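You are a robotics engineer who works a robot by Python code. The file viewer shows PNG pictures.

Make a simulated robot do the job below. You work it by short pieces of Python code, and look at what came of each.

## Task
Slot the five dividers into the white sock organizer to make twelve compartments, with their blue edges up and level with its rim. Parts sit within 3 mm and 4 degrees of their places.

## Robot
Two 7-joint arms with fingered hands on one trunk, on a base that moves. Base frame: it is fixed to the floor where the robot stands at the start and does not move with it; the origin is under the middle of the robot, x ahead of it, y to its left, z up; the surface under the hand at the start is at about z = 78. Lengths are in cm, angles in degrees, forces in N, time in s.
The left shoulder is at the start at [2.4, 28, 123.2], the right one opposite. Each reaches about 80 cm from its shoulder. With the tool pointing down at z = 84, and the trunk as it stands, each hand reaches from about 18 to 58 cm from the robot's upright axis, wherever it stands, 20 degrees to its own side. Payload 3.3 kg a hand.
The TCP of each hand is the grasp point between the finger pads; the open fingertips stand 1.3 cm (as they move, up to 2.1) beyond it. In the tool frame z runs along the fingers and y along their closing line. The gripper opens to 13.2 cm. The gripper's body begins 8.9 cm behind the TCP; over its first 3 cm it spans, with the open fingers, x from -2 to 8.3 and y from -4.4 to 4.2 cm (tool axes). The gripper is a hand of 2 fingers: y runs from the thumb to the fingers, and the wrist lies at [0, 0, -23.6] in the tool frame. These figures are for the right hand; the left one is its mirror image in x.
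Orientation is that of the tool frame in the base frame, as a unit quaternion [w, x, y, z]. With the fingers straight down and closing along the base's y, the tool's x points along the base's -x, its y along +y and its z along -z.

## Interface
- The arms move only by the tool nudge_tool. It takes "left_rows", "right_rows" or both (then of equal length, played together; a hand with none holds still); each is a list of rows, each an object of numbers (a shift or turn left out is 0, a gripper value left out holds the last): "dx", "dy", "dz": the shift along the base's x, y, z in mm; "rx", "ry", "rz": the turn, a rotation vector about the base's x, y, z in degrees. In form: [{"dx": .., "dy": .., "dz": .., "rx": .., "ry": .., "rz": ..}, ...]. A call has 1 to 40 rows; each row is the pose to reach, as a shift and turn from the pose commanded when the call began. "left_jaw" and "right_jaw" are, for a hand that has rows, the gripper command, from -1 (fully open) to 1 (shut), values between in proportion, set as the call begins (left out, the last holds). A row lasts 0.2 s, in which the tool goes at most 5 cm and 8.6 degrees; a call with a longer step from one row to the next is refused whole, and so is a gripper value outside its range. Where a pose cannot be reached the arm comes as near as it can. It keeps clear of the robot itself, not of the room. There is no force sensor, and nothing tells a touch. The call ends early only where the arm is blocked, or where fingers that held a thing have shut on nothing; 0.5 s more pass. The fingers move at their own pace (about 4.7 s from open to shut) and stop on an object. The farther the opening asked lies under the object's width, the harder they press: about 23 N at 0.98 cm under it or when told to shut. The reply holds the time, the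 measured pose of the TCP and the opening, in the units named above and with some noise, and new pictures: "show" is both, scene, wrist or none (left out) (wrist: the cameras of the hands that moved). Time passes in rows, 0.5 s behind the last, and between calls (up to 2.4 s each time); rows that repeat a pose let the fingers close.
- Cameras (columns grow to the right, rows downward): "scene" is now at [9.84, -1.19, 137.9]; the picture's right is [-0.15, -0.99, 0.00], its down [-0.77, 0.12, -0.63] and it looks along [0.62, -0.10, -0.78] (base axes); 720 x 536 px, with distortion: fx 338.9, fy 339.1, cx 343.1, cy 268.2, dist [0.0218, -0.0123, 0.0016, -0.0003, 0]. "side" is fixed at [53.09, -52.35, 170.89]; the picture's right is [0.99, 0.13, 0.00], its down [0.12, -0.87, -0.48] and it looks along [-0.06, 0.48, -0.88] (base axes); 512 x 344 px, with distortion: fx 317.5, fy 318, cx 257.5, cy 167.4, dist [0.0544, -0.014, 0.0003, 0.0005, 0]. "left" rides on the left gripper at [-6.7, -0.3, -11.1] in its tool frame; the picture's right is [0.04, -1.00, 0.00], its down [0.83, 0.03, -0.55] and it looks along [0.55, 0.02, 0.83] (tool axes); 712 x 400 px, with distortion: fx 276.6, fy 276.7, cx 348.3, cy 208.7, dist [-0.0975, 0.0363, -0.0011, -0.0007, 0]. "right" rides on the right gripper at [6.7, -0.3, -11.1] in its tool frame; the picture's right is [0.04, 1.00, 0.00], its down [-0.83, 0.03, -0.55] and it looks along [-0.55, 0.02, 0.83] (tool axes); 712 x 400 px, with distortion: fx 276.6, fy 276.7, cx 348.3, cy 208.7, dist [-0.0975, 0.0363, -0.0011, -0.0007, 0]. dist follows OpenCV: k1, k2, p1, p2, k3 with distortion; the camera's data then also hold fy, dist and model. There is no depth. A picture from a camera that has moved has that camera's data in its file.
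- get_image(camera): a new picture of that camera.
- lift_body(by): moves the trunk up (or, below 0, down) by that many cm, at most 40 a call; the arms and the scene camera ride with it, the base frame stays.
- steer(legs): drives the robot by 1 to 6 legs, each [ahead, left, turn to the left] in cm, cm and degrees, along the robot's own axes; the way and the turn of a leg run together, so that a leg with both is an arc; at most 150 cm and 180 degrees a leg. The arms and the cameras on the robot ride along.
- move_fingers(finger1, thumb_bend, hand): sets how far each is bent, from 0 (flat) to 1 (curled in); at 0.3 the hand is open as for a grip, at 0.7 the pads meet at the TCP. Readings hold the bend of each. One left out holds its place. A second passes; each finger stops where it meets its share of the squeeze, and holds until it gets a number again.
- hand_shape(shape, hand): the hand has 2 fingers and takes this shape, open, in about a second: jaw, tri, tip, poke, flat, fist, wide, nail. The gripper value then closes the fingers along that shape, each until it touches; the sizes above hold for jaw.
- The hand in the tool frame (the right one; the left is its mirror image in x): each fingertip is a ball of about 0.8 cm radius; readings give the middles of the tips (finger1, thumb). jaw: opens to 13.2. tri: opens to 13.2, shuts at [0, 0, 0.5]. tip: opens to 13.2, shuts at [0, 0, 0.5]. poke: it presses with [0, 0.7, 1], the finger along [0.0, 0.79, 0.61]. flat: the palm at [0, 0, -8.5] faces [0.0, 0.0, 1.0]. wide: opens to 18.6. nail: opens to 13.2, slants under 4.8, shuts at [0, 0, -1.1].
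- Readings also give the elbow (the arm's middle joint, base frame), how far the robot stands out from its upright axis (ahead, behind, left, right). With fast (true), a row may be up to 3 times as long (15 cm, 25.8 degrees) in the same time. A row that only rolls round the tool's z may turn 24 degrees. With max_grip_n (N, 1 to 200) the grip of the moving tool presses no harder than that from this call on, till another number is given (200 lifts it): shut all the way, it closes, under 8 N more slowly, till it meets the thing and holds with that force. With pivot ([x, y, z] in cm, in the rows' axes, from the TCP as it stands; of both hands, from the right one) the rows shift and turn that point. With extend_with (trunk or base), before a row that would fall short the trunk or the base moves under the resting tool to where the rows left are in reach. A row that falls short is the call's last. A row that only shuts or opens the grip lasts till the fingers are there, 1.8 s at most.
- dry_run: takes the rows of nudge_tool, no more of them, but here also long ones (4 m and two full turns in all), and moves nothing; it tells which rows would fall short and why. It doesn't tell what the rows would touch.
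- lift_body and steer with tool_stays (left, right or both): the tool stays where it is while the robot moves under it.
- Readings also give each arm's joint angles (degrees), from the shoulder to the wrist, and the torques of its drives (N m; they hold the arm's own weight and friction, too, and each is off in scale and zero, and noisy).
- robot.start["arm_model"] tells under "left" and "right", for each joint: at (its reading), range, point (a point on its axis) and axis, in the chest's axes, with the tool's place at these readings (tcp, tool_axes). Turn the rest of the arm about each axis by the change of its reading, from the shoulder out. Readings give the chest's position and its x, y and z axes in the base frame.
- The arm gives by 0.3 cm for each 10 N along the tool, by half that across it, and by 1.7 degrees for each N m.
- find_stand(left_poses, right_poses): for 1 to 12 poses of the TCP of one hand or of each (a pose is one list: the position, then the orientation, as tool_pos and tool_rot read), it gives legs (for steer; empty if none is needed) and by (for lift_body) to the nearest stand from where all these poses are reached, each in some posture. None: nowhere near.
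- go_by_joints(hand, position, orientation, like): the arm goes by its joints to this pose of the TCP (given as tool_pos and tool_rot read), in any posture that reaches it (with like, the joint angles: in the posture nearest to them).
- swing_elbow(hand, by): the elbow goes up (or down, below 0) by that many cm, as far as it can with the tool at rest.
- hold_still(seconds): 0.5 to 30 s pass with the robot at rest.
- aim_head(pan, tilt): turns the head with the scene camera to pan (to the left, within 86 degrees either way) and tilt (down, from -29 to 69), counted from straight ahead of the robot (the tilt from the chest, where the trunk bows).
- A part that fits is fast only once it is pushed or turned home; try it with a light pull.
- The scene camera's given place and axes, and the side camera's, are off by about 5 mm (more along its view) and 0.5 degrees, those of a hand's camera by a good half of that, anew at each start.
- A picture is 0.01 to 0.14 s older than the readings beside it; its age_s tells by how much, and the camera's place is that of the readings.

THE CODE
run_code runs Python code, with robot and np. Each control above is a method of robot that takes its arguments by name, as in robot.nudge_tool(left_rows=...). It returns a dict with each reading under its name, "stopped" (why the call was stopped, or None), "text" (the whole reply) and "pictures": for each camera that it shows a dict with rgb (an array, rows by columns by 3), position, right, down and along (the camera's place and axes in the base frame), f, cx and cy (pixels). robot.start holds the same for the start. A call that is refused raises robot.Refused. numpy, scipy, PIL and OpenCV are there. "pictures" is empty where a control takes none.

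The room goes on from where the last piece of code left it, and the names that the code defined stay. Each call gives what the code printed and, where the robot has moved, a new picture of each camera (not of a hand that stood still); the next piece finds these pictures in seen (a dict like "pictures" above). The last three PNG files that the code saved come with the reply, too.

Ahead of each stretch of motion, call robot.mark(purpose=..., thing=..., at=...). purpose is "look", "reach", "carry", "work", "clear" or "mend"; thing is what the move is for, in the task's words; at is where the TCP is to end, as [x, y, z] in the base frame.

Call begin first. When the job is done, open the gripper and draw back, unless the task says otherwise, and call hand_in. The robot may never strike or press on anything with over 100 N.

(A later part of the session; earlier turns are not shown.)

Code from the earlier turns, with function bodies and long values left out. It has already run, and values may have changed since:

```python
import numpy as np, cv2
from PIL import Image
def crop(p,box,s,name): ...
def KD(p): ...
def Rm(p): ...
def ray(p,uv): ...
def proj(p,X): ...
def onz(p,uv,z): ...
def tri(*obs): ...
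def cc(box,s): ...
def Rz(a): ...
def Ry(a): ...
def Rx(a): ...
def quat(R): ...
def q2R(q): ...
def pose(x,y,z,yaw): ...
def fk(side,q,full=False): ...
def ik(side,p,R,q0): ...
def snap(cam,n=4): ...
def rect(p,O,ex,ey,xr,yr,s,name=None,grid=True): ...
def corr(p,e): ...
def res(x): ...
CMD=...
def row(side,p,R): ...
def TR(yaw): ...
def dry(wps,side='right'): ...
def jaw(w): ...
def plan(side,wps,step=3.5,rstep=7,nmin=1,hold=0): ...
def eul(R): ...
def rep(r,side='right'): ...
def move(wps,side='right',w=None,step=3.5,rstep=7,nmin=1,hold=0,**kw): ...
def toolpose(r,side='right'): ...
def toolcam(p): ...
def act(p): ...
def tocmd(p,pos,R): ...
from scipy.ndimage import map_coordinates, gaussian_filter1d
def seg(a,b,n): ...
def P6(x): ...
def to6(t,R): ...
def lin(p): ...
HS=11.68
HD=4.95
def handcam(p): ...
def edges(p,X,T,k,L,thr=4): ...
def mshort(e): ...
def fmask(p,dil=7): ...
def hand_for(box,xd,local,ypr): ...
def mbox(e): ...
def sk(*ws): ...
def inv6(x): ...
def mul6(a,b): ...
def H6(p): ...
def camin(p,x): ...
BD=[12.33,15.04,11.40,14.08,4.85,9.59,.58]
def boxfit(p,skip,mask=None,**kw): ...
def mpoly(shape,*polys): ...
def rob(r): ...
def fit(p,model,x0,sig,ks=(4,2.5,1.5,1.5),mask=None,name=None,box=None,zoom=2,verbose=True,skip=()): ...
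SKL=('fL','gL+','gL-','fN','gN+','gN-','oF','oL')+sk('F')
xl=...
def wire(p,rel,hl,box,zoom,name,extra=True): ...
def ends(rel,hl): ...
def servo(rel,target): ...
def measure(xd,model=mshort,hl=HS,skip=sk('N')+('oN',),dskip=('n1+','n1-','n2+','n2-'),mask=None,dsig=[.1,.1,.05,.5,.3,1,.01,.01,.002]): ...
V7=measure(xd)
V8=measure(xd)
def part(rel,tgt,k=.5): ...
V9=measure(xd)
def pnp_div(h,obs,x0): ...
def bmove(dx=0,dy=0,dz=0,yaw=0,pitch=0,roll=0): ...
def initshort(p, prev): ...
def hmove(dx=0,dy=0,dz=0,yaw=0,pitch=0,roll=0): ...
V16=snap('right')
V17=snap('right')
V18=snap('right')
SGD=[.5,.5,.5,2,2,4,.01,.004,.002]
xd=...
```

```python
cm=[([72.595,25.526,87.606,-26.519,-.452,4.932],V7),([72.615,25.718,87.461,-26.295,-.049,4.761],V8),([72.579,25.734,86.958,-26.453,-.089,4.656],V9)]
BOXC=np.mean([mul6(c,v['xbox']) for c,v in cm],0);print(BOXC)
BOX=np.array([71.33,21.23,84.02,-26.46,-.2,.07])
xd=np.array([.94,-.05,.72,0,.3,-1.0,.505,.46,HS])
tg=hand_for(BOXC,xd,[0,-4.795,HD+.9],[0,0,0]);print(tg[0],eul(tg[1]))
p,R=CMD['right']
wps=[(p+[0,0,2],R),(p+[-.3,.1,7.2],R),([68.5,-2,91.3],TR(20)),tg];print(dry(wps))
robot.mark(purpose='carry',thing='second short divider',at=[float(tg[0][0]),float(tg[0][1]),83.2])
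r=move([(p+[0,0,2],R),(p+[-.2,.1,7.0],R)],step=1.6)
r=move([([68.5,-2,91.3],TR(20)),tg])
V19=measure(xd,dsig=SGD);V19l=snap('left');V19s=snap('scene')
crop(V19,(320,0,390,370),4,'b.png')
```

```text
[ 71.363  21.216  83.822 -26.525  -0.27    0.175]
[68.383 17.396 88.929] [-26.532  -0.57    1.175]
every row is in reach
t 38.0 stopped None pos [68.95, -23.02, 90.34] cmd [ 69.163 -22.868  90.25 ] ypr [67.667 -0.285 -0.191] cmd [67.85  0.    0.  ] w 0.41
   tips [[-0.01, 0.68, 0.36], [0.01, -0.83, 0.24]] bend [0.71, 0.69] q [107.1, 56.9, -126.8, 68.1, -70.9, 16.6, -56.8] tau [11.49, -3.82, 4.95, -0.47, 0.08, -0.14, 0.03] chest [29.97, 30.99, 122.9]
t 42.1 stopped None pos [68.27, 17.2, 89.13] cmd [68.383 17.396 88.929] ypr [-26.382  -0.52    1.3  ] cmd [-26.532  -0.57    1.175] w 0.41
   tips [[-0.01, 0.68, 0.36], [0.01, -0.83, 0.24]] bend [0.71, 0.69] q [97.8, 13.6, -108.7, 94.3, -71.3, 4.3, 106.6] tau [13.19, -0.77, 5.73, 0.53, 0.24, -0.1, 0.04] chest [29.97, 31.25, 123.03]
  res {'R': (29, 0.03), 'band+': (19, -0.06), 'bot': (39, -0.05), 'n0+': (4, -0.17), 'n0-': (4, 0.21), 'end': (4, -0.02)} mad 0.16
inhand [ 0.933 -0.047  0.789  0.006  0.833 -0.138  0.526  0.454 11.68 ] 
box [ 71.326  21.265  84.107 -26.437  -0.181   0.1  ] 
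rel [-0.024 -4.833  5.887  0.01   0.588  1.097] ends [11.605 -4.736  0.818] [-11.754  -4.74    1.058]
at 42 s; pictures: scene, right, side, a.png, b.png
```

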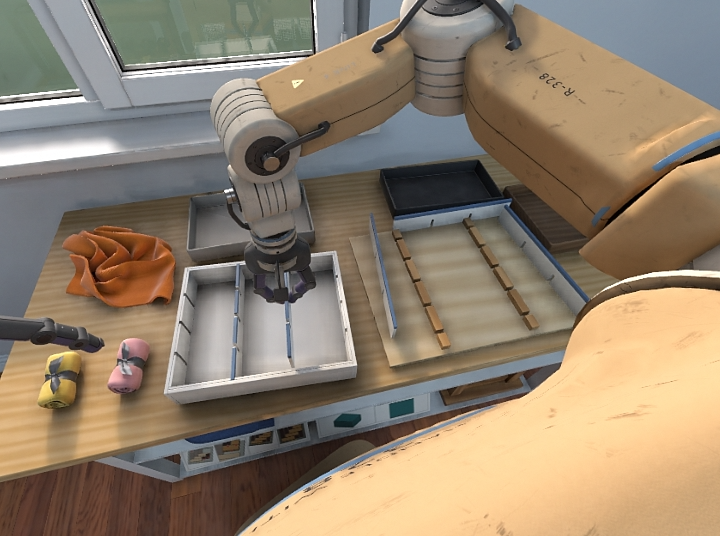

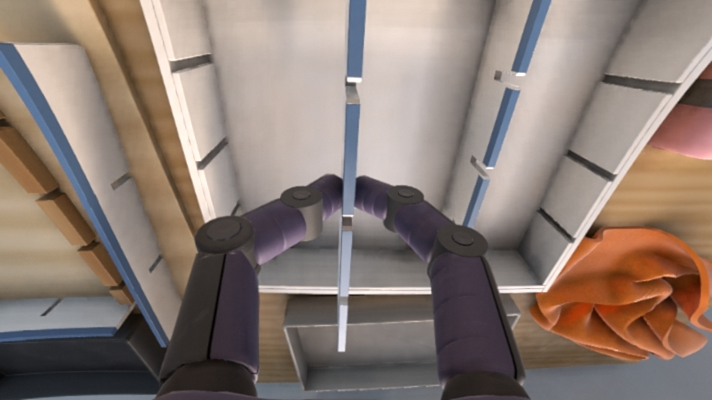

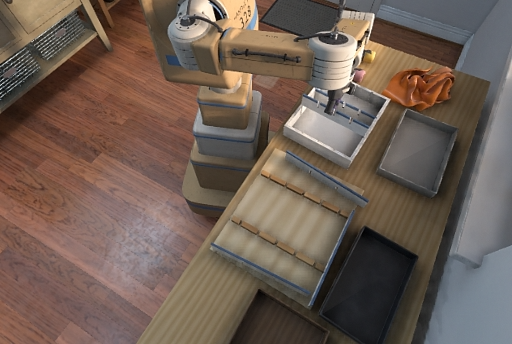

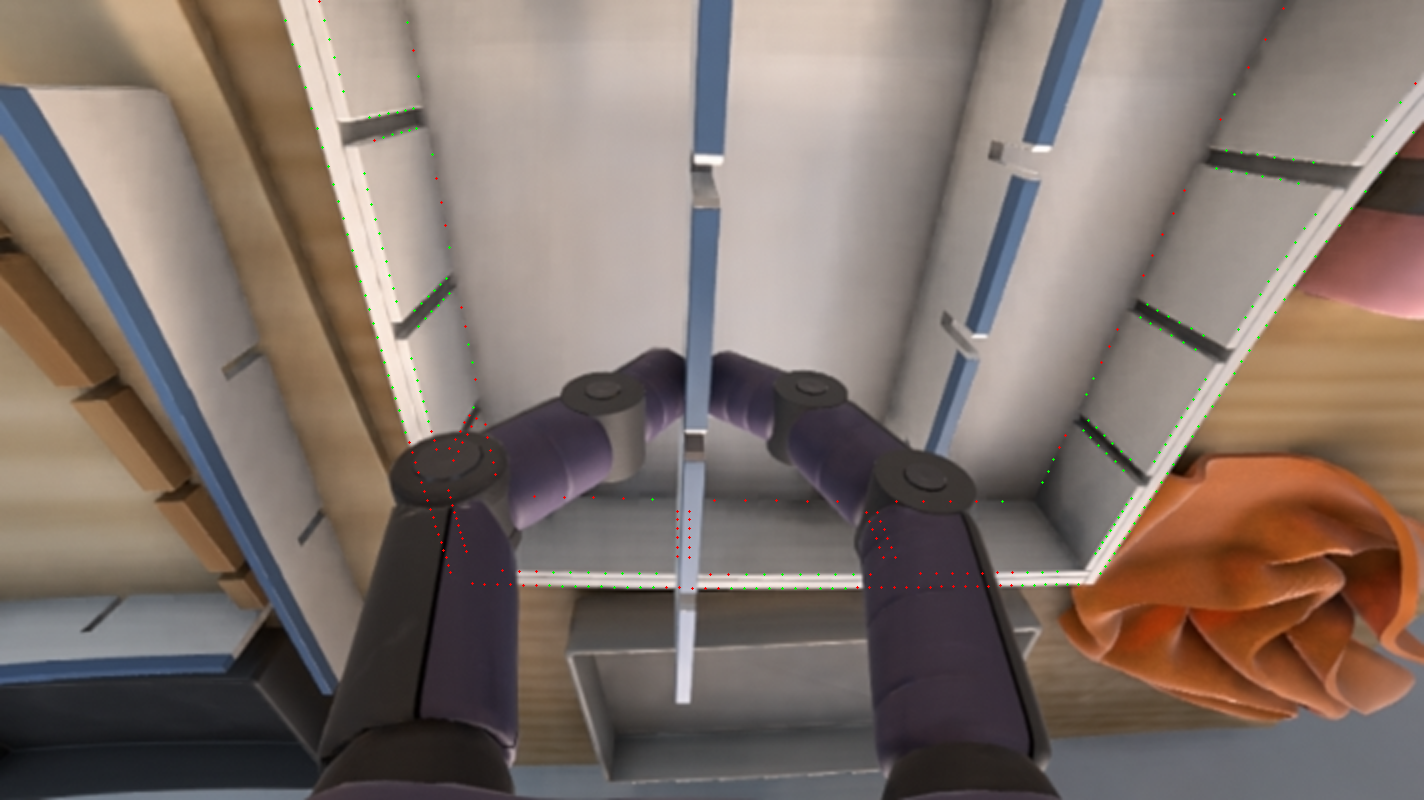

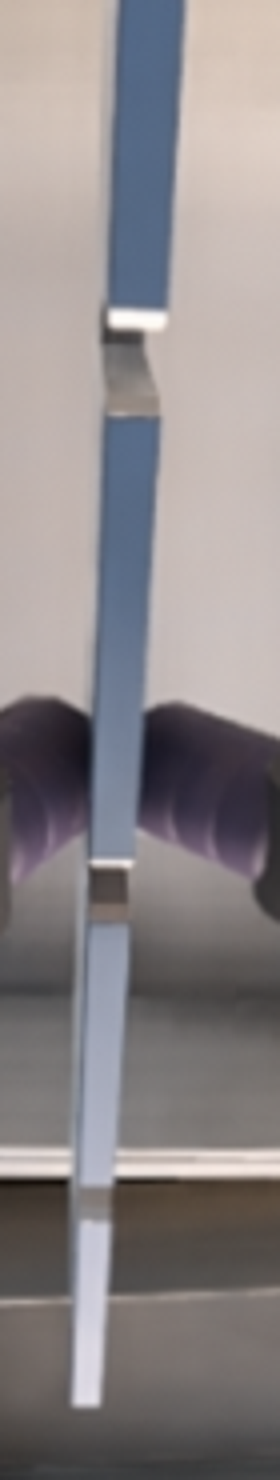

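```python
d=V19['xd'].copy();d[5]=0;cd=camin(handcam(V19),d)
ims=[rect(cd,[0,0,z],[1,0,0],[0,1,0],(-9,13),(-1,1),70) for z in (0,-2.48,-HD)]
Image.fromarray(np.vstack(ims)).save('a.png')
def prof(p,z,x0,x1,y0=-1,y1=1):
    im=rect(p,[0,0,z],[1,0,0],[0,1,0],(x0,x1),(y0,y1),100,grid=False).astype(float).mean(1);g=np.linalg.norm(gaussian_filter1d(im,1.5,axis=0,order=1),axis=1)
    return [(round(y0+i/100,2),round(g[i],1)) for i in range(1,len(g)-1) if g[i]>g[i-1] and g[i]>=g[i+1] and g[i]>.6]
for z,a,b in ((0,-7.8,-6.5),(0,-5,-2),(0,2,5),(0,7,11),(-2.48,-5.85,-5.6),(-HD,-8,-2),(-HD,7,9.5),(-HD,11,11.6)): print(z,a,b,[(x,float(y)) for x,y in prof(cd,z,a,b)])
xl2=fit(V19l,mbox,xl,[.5,.5,.5,.4,.3,.3]+[.002]*7,ks=(3,1.5,1.5),skip=SKL,mask=mpoly((400,712),[(555,150),(660,0),(712,0),(712,90),(600,185)]));print(xl2)
wire(camin(V19l,xl2),V19['rel'],HS,(490,40,712,200),7,'b.png')
```

```text
0 -7.8 -6.5 [(-0.36, 4.6), (-0.26, 19.1), (-0.19, 3.4), (0.26, 24.2)]
0 -5 -2 [(-0.36, 1.5), (-0.26, 14.0), (-0.19, 4.2), (0.26, 13.1)]
0 2 5 [(-0.39, 4.1), (-0.3, 5.5), (-0.21, 9.8), (0.25, 8.0)]
0 7 11 [(-0.22, 14.1), (0.27, 15.0), (0.43, 0.6)]
-2.48 -5.85 -5.6 [(-0.32, 18.3), (-0.23, 22.1), (0.15, 6.8), (0.38, 8.6), (0.49, 0.8)]
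-4.95 -8 -2 [(-0.27, 11.2), (-0.16, 2.2), (0.26, 1.1), (0.51, 12.6)]
-4.95 7 9.5 [(-0.44, 4.2), (-0.3, 4.3), (-0.2, 7.7), (0.5, 7.4)]
-4.95 11 11.6 [(-0.52, 0.6), (-0.44, 1.7), (-0.33, 5.0), (-0.2, 6.8), (0.45, 2.7), (0.49, 2.5), (0.59, 1.4)]
  res {'oN': (49, -0.02), 'iN': (2, 0.73), 'iL': (14, 0.01), 'oR': (23, -0.15), 'iR': (20, 0.18)} mad 0.08
[ 71.566  21.204  84.069 -26.377  -0.055  -0.016  12.33   15.042  11.399  14.078   4.851   9.59    0.581]
at 42 s; pictures: a.png, b.png
```

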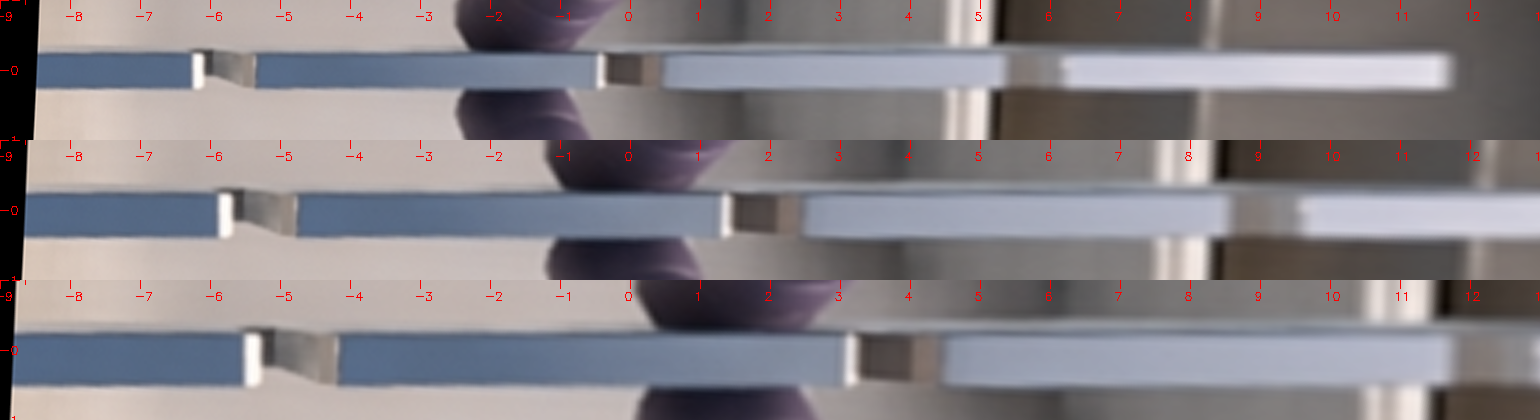

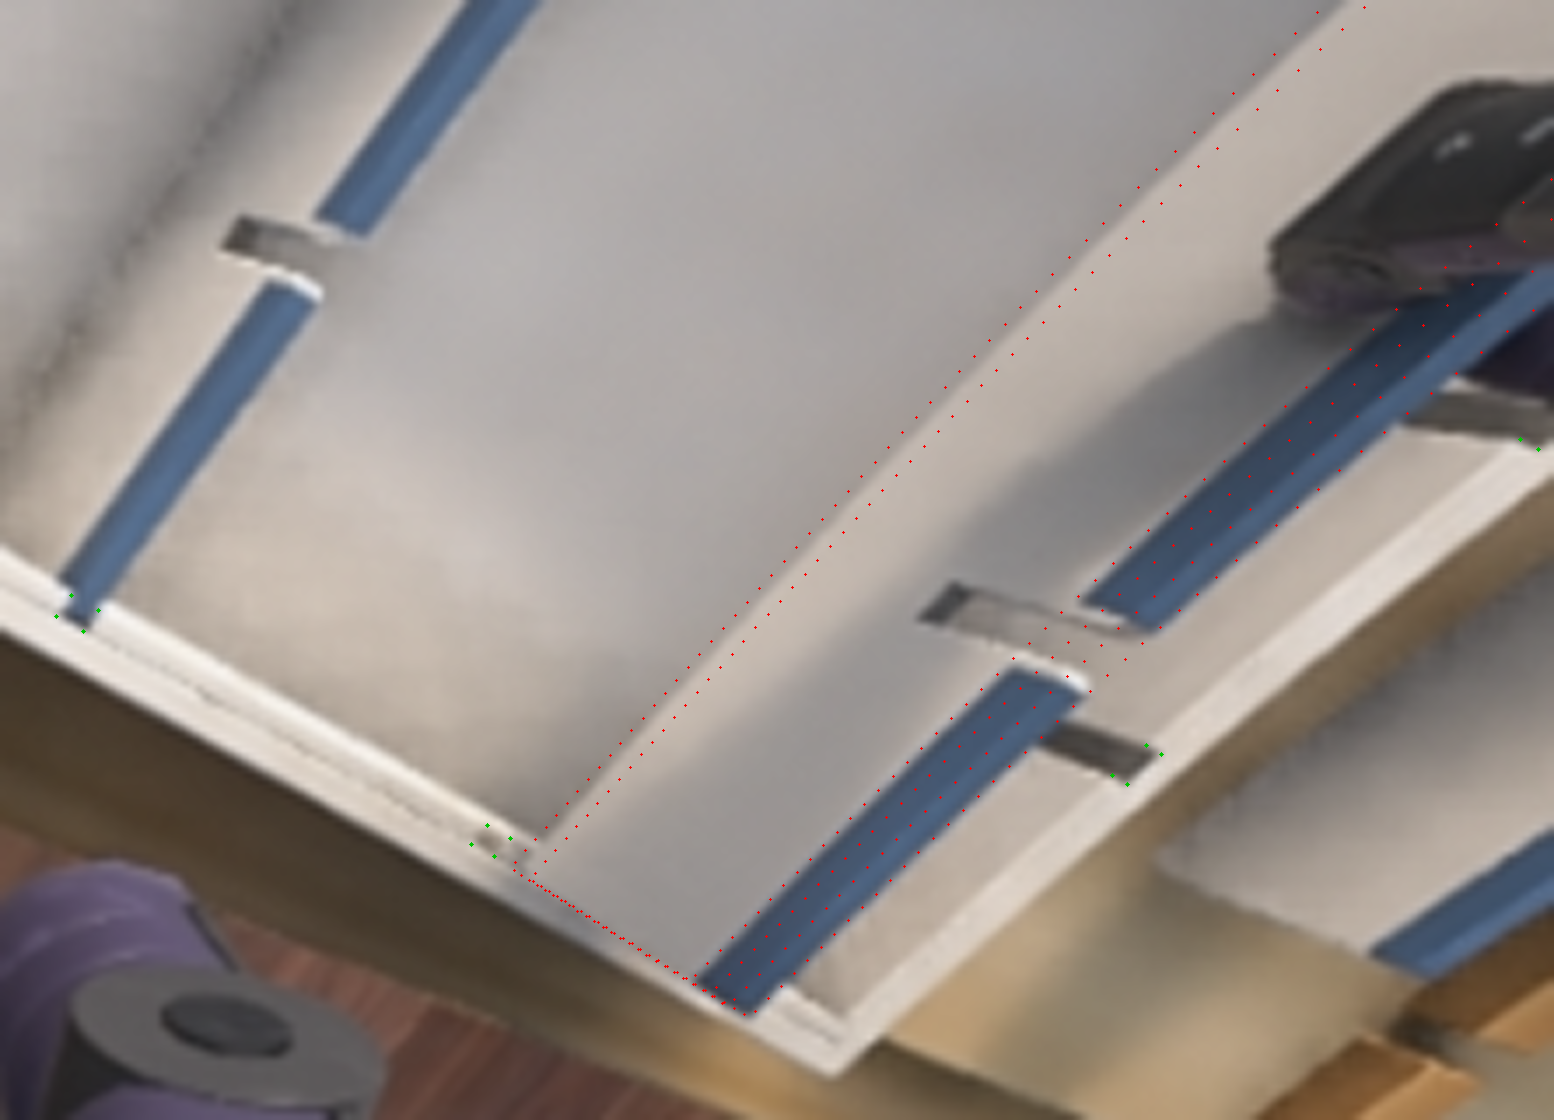

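```python
xd=V19['xd'].copy();xd[5]=-2.3;xd[6]=.505;xd[7]=.46
DS=[.15,.3,.08,1,1,.01,.01,.004,.002];DK=('n1+','n1-','n2+','n2-','bot')
V19=measure(xd,dsig=DS,dskip=DK);xd=V19['xd']
r=move([servo(V19['rel'],[.01,-4.795,HD+.2,0,0,0])],step=.4,nmin=2)
V20=measure(xd,dsig=DS,dskip=DK)
```

```text
res {'R': (30, 0.01), 'band+': (19, -0.05), 'n0+': (4, -0.11), 'n0-': (4, 0.12), 'end': (4, 0.01)} mad 0.09
inhand [ 0.956 -0.035  0.694 -0.081  0.409 -2.3    0.51   0.457 11.68 ] 
box [ 71.327  21.266  84.107 -26.437  -0.181   0.097] 
rel [-0.001 -4.82   5.791 -0.085  0.166 -1.061] ends [11.665 -4.929  0.808] [-11.695  -4.894   0.876]
t 43.0 stopped None pos [68.34, 17.19, 88.43] cmd [68.415 17.426 88.287] ypr [-26.498  -0.61    1.91 ] cmd [-26.456  -0.736   2.236] w 0.33
   tips [[-0.01, 0.68, 0.36], [0.01, -0.83, 0.24]] bend [0.71, 0.69] q [96.8, 14.1, -108.9, 94.4, -70.4, 3.0, 106.3] tau [13.55, 0.22, 6.17, 0.9, 0.26, -0.21, 0.07] chest [29.97, 31.25, 123.03]
  res {'R': (30, 0.01), 'band+': (18, -0.03), 'n0+': (4, -0.02), 'n0-': (4, 0.02), 'end': (4, 0.01)} mad 0.09
inhand [ 0.967 -0.032  0.65  -0.102  0.243 -2.3    0.512  0.456 11.68 ] 
box [ 71.167  21.18   84.067 -26.438  -0.037  -0.014] 
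rel [ 0.051 -4.801  5.037 -0.094 -0.02  -0.458] ends [11.732 -4.86   0.091] [-11.628  -4.822   0.083]
at 43 s; pictures: scene, right, side, a.png
```

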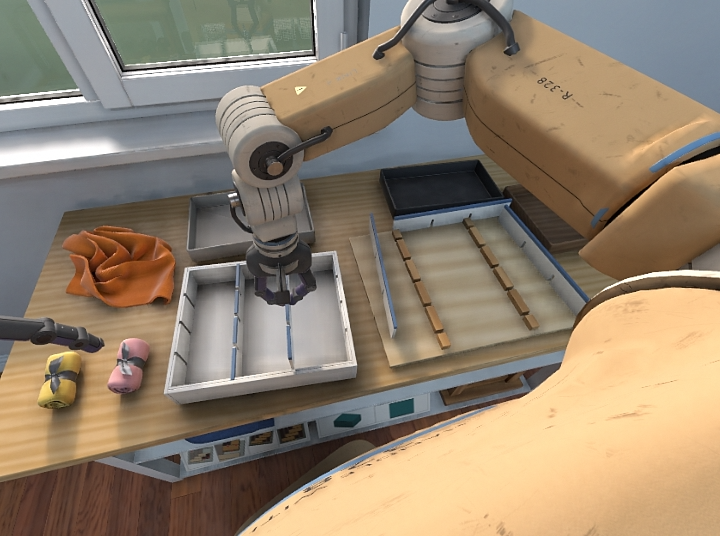

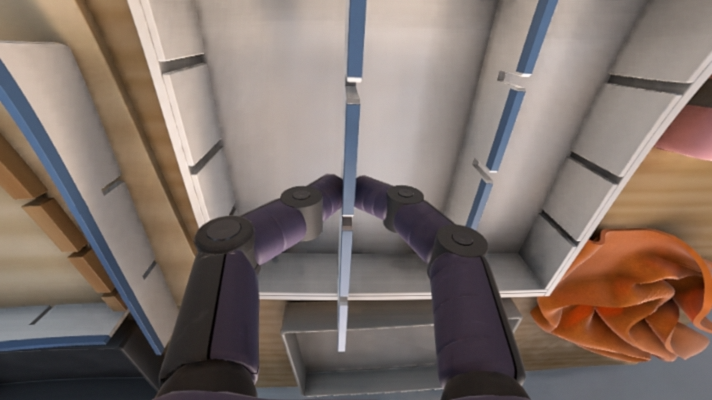

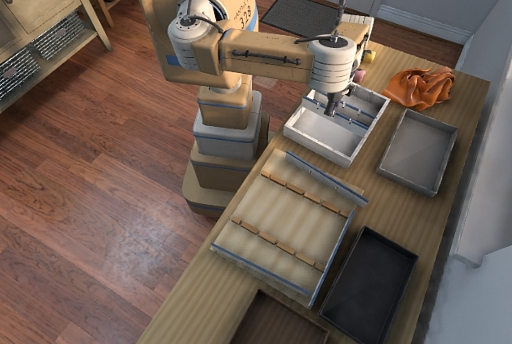

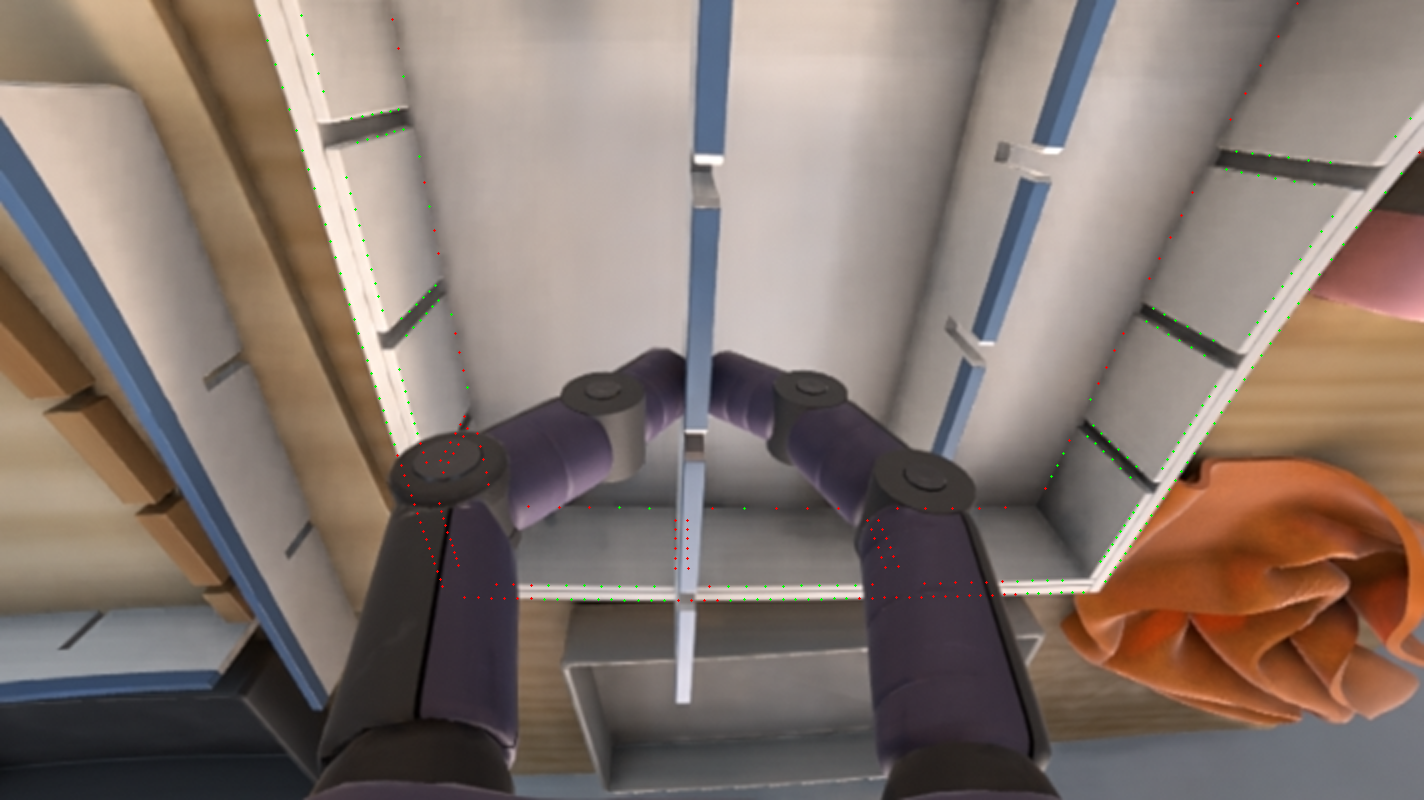

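```python
robot.mark(purpose='work',thing='second short divider',at=[68.4,17.4,83.3])
r=move([bmove(dy=.04,dz=-.75,yaw=.05)],step=.25)
V21=snap('right',1);V21=measure(initshort(V21,V20['xd']),dsig=DS,dskip=DK)
```

```text
t 44.1 stopped None pos [68.22, 17.29, 87.61] cmd [68.433 17.462 87.537] ypr [-26.498  -0.61    1.91 ] cmd [-26.406  -0.736   2.236] w 0.33
   tips [[-0.01, 0.68, 0.36], [0.01, -0.83, 0.24]] bend [0.71, 0.69] q [95.9, 13.7, -109.4, 93.6, -69.8, 2.3, 105.8] tau [13.2, 0.12, 5.99, 0.8, 0.32, -0.29, 0.08] chest [29.96, 31.25, 123.03]
  res {'R': (30, 0.02), 'band+': (20, -0.07), 'n0+': (4, -0.03), 'n0-': (4, -0.0), 'end': (4, 0.02)} mad 0.1
inhand [ 0.982 -0.031  0.594 -0.22   0.229 -2.3    0.517  0.456 11.68 ] 
box [ 71.31   21.228  84.044 -26.443  -0.146   0.048] 
rel [ 0.048 -4.695  4.274 -0.2   -0.02  -0.423] ends [11.73  -4.772 -0.672] [-11.63   -4.691  -0.68 ]
at 44 s; pictures: scene, right, side, a.png
```

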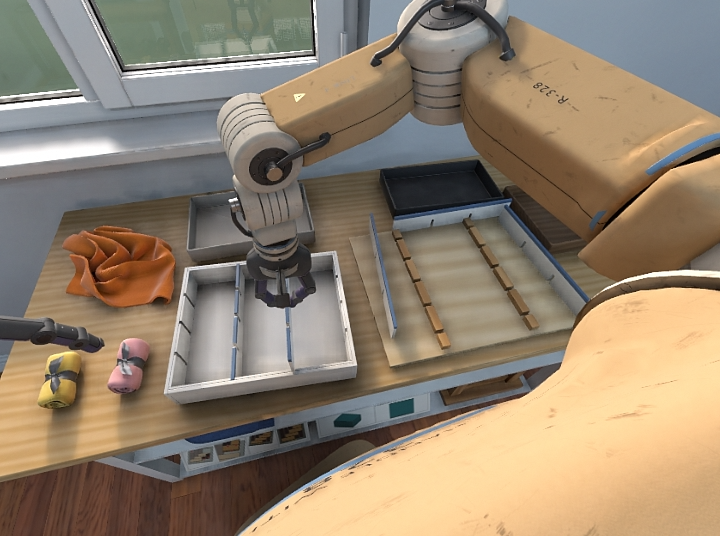

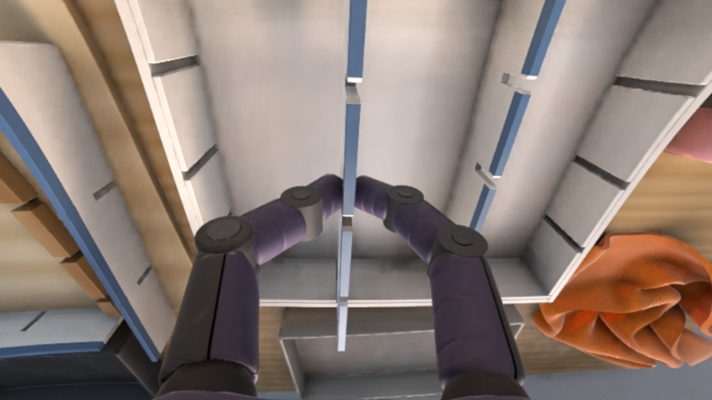

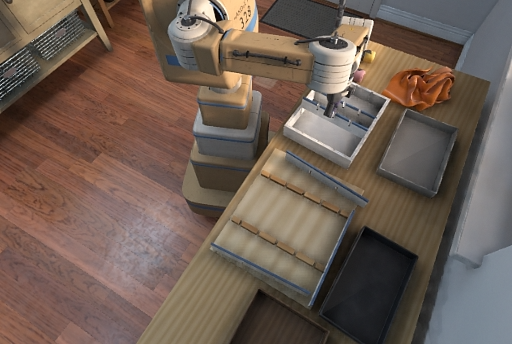

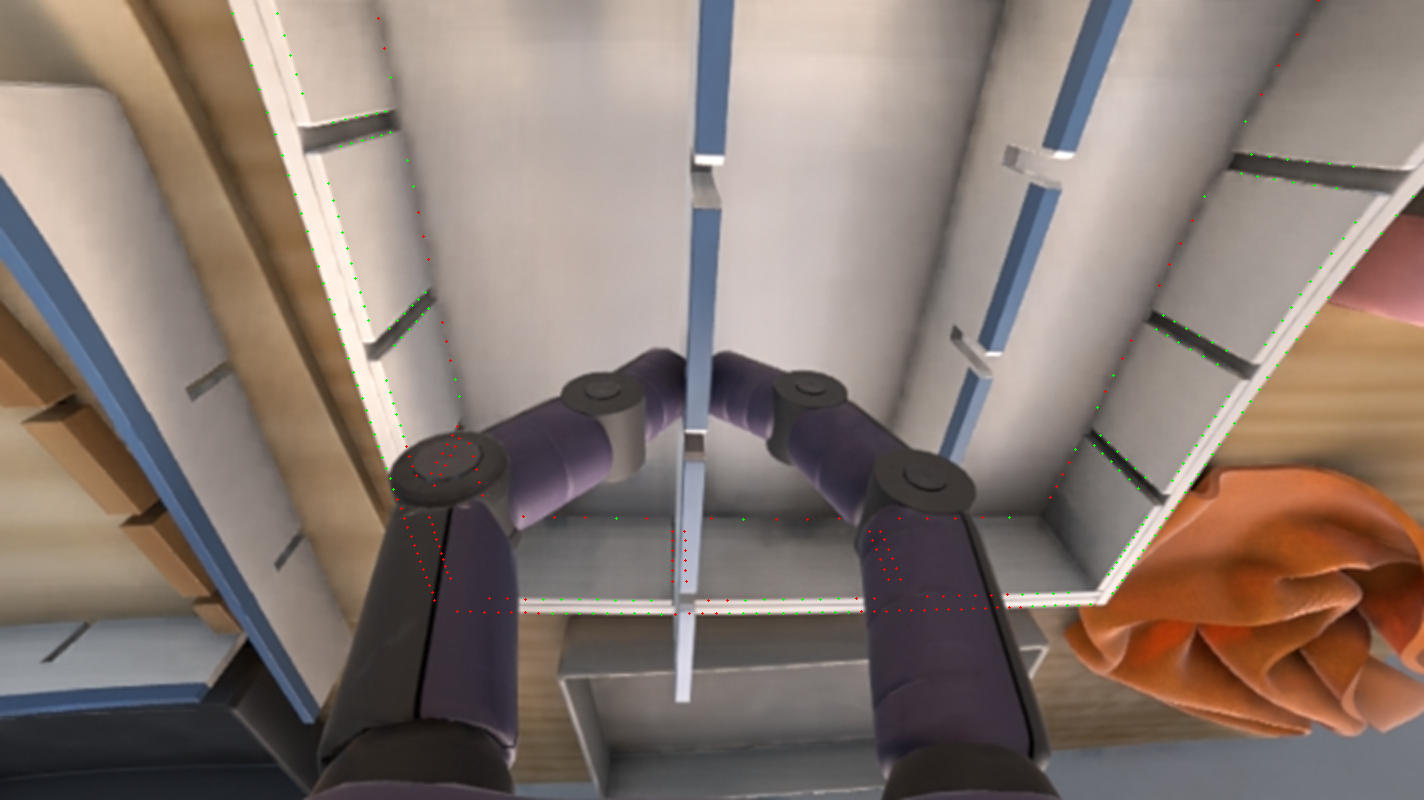

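```python
r=move([bmove(dx=-.02,dy=-.05,dz=-1.4,yaw=.1,roll=.15)],step=.4)
V22=snap('right',1);V22=measure(initshort(V22,V21['xd']),dsig=DS,dskip=DK)
```

```text
t 45.3 stopped None pos [68.27, 17.24, 86.13] cmd [68.393 17.426 86.137] ypr [-26.498  -0.61    1.91 ] cmd [-26.308  -0.737   2.386] w 0.39
   tips [[-0.01, 0.68, 0.36], [0.01, -0.83, 0.24]] bend [0.71, 0.69] q [94.0, 13.4, -110.2, 92.3, -68.6, 0.9, 104.8] tau [13.27, -0.53, 5.94, 0.97, 0.27, -0.26, 0.05] chest [29.97, 31.26, 123.03]
  res {'R': (30, 0.01), 'band+': (20, -0.03), 'n0+': (4, 0.03), 'n0-': (4, -0.05), 'end': (4, 0.01)} mad 0.09
inhand [ 0.981 -0.032  0.595 -0.129  0.027 -2.298  0.518  0.458 11.68 ] 
box [ 71.141  21.264  84.007 -26.437  -0.167   0.112] 
rel [ 0.091 -4.737  2.83  -0.154 -0.232 -0.472] ends [11.791 -4.809 -2.072] [-11.569  -4.747  -2.167]
at 45 s; pictures: scene, right, side, a.png
```

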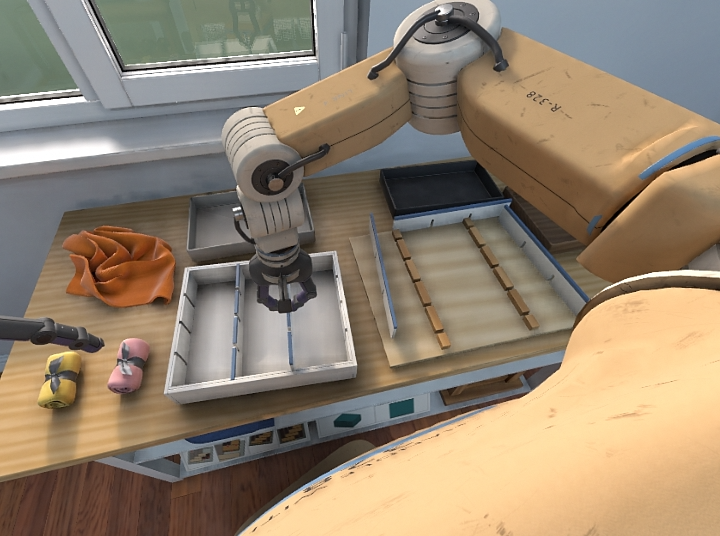

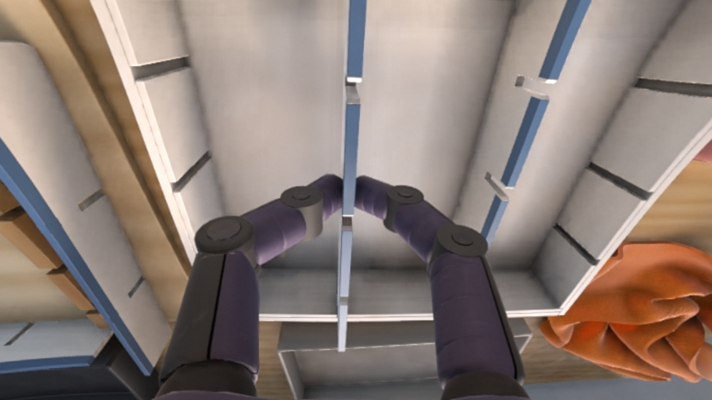

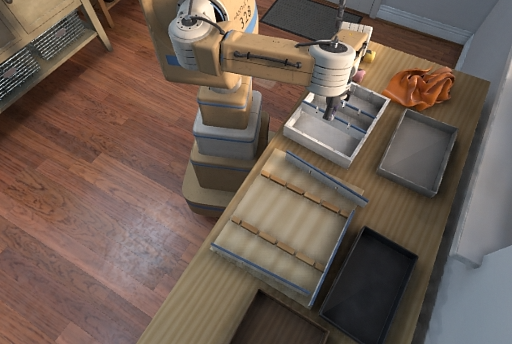

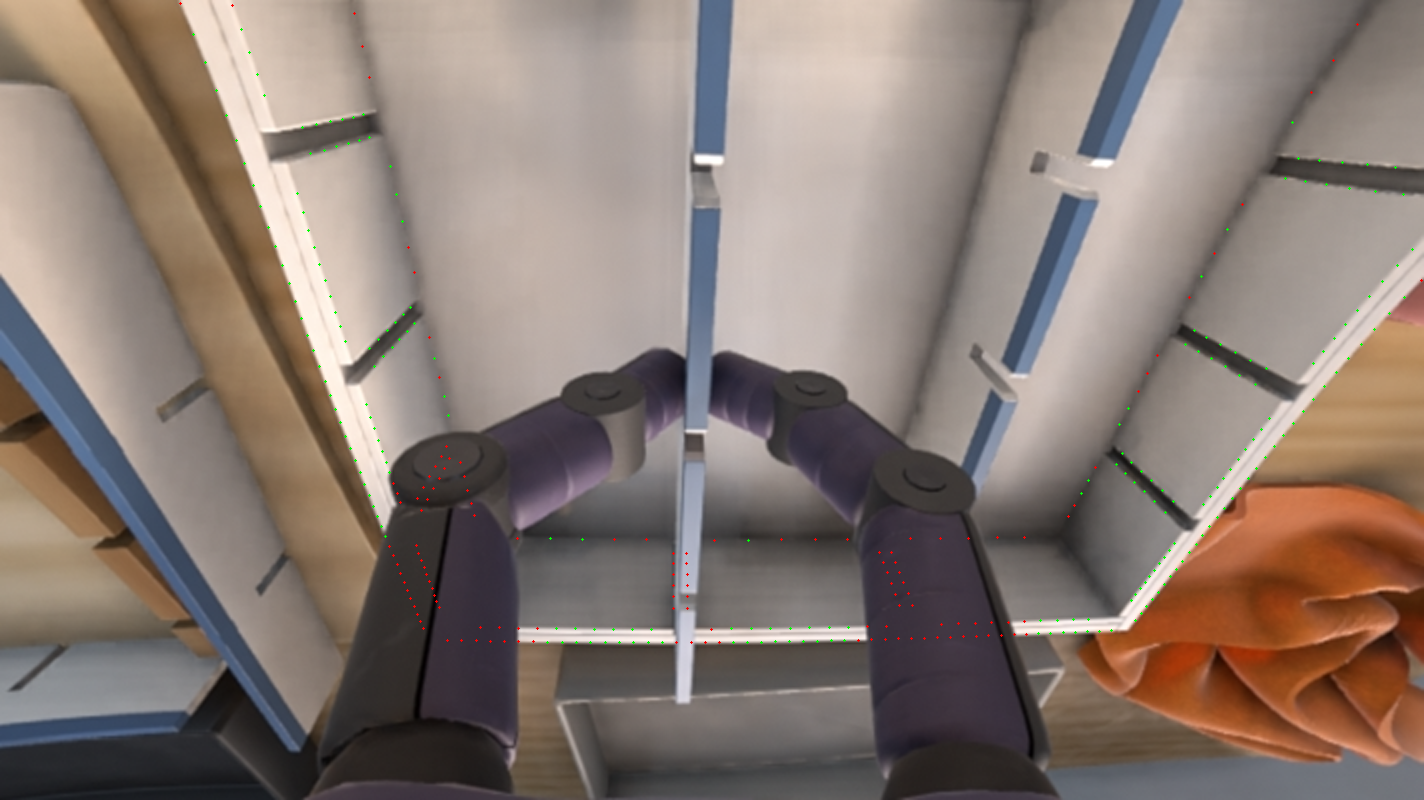

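```python
r=move([bmove(dx=-.05,dy=-.02,dz=-2.92)],step=.55)
V23=snap('right',1);V23=measure(initshort(V23,V22['xd']),dsig=DS,dskip=DK)
V23l=snap('left');crop(V23l,(470,40,700,200),6,'b.png');crop(V23,(250,300,620,400),4,'c.png')
```

```text
t 46.9 stopped None pos [68.25, 17.12, 83.33] cmd [68.339 17.43  83.217] ypr [-26.498  -0.61    1.91 ] cmd [-26.308  -0.737   2.386] w 0.35
   tips [[-0.01, 0.68, 0.36], [0.01, -0.83, 0.24]] bend [0.71, 0.69] q [90.3, 12.6, -111.8, 89.4, -66.1, -1.8, 102.9] tau [12.19, -1.77, 5.86, 1.62, 0.5, 0.29, 0.06] chest [29.99, 31.24, 123.03]
  res {'R': (30, -0.0), 'band+': (17, -0.02), 'n0+': (4, 0.05), 'n0-': (4, -0.05), 'end': (4, -0.01)} mad 0.08
inhand [ 0.976 -0.04   0.726 -0.095  0.491 -2.299  0.519  0.46  11.68 ] 
box [ 71.287  21.134  83.971 -26.394  -0.335   0.078] 
rel [ 0.019 -4.746  0.146 -0.121  0.232 -0.418] ends [11.679 -4.807 -4.851] [-11.681  -4.757  -4.756]
at 47 s; pictures: scene, right, side, a.png, b.png, c.png
```

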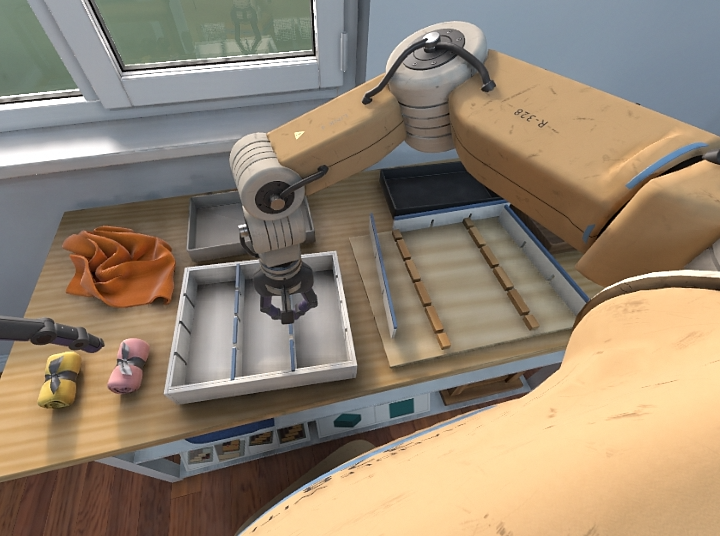

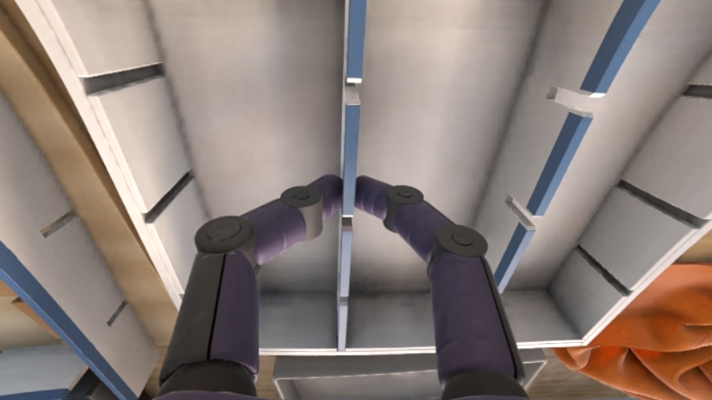

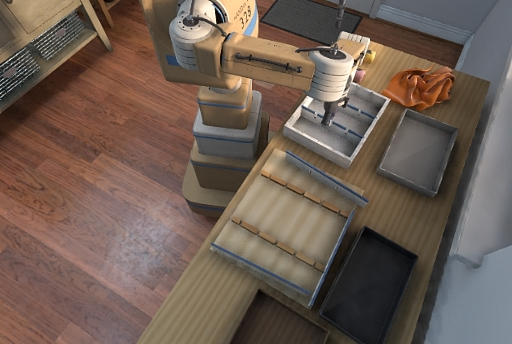

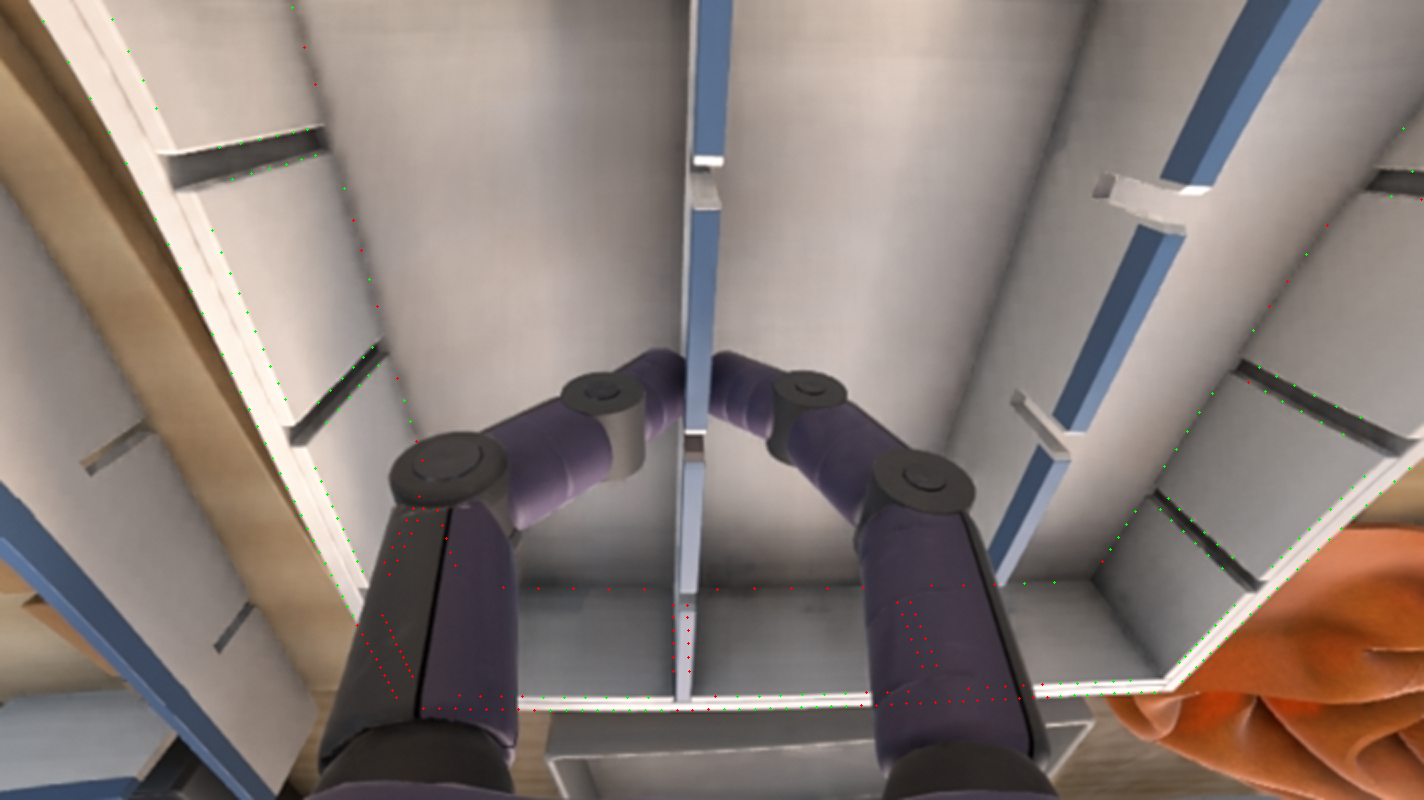

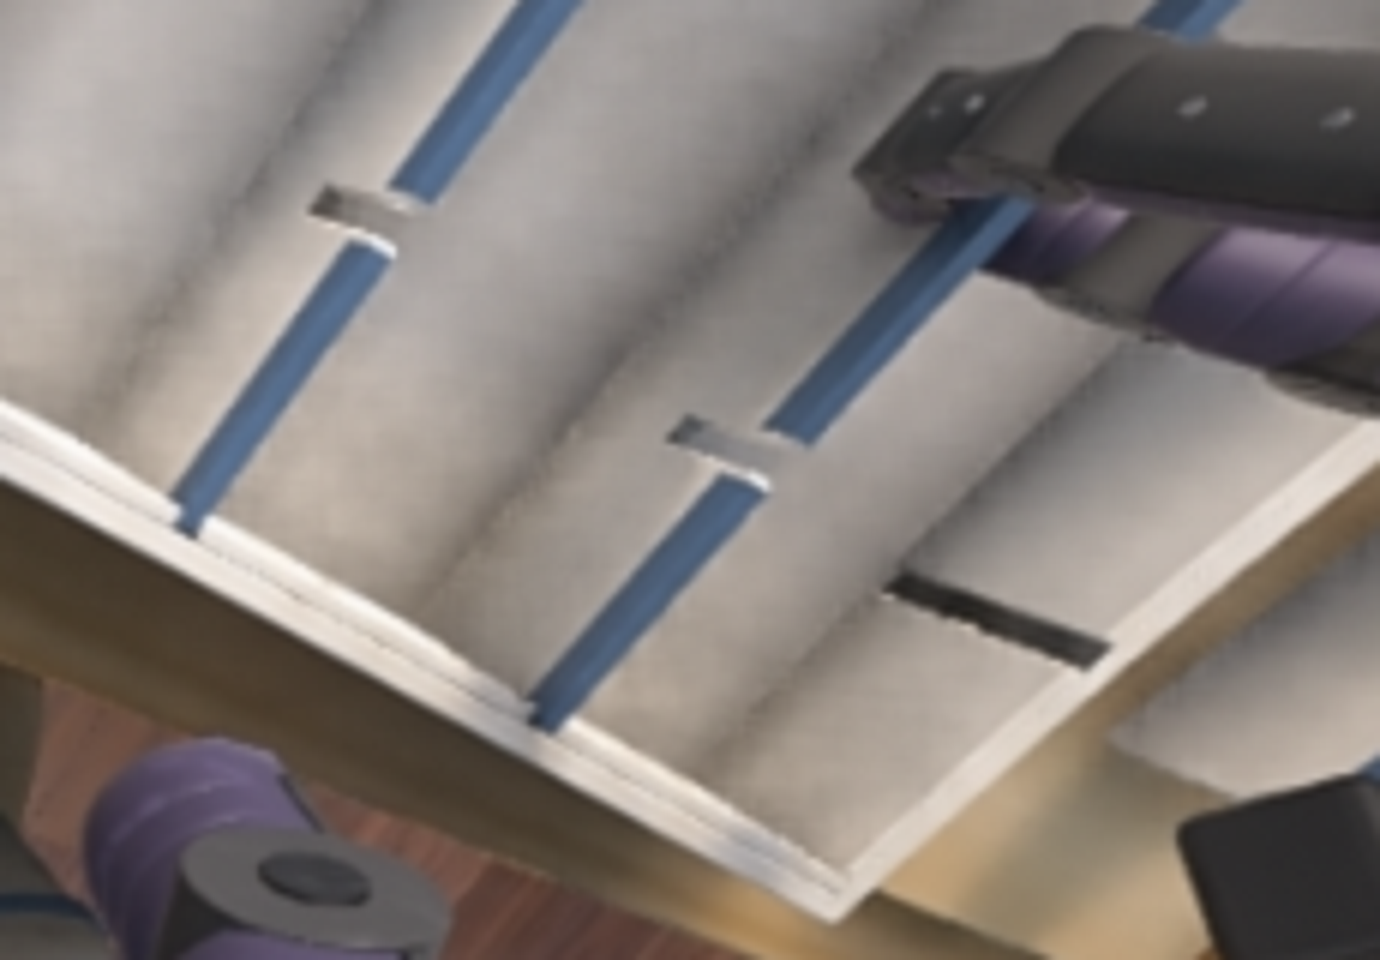

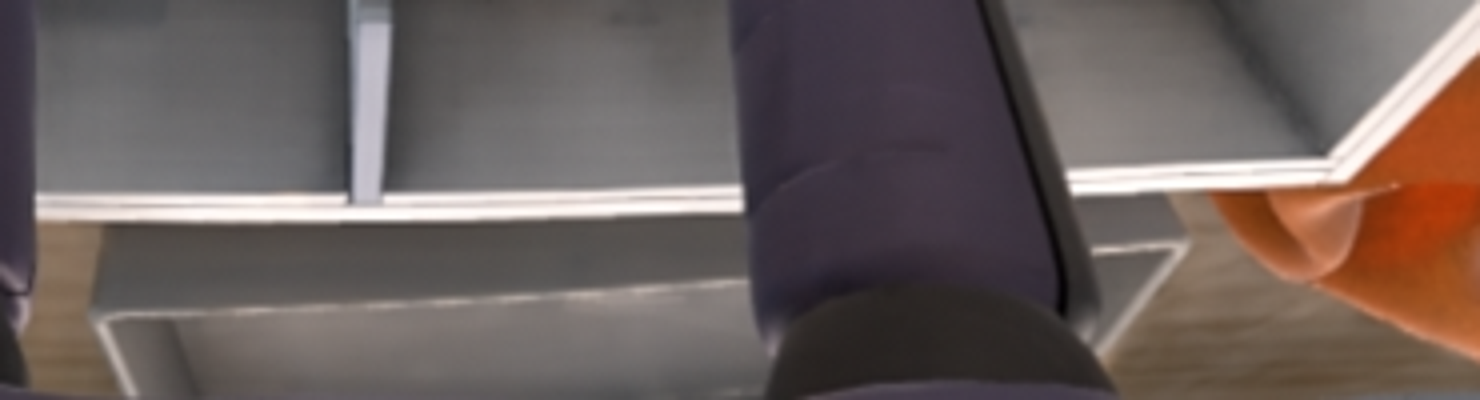

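```python
BD[5]=9.55;HL=14.39
def mtop(e):
    return [('R',seg([-HL+.3,.255,0],[HL-.3,.255,0],60)),('L',seg([-HL+.3,-.255,0],[HL-.3,-.255,0],60)),('end',seg([HL,-.1,0],[HL,.1,0],4))]
Vs=snap('scene',2)
a=onz(V19,(6,43.5),84.05);b=onz(V19,(163,346),84.05);print(a,b,np.linalg.norm(a-b));Lc=(a+b)/2;Ly=np.degrees(np.arctan2(*(b-a)[1::-1]));print(Lc,Ly)
a2=onz(V22,(145,388),84.0);print(a2)
robot.mark(purpose='clear',thing='second short divider',at=[68.3,17.4,86.5])
r=move([bmove()],w=1.6)
robot.mark(purpose='reach',thing='first long divider',at=[float(Lc[0]),float(Lc[1]),82.8])
p,R=CMD['right']
r=move([(p+[0,0,3.2],R),([68,8,87.6],TR(-28)),([Lc[0],Lc[1],86.0],TR(Ly))],step=2.8)
V24=snap('right');rect(handcam(V24),[0,0,84.0-act(V24)[0][2]],[1,0,0],[0,-1,0],(-8,16),(-3,3),60,'a.png');print(H6(V24))
V24l=snap('left');crop(V24l,(470,40,700,200),6,'b.png')
```

```text
[55.648  4.231 84.05 ] [ 80.395 -10.69   84.05 ] 28.89727331470906
[68.021 -3.23  84.05 ] -31.08789930749188
[ 82.45  -13.349  84.   ]
t 48.2 stopped None pos [68.22, 17.41, 83.31] cmd [68.339 17.43  83.217] ypr [-26.498  -0.61    1.91 ] cmd [-26.308  -0.737   2.386] w 1.61
   tips [[0.02, 1.46, 0.56], [0.08, -1.58, 0.45]] bend [0.66, 0.65] q [90.2, 12.6, -111.8, 89.4, -66.1, -1.7, 102.9] tau [13.63, -0.43, 5.83, 1.01, 0.19, -0.2, 0.06] chest [29.97, 31.26, 123.03]
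t 51.6 stopped None pos [67.9, -3.4, 86.21] cmd [68.021 -3.23  86.   ] ypr [-31.214   0.049  -0.252] cmd [-31.088   0.      0.   ] w 1.61
   tips [[0.02, 1.46, 0.56], [0.08, -1.58, 0.45]] bend [0.66, 0.66] q [98.2, 44.5, -117.5, 97.9, -67.0, 1.8, 83.4] tau [11.58, -1.42, 5.71, 0.65, 0.12, -0.17, 0.09] chest [29.99, 31.01, 123.22]
[ 67.906  -3.203  86.147 -31.124   0.022  -0.114]
at 52 s; pictures: scene, right, side, a.png, b.png
```

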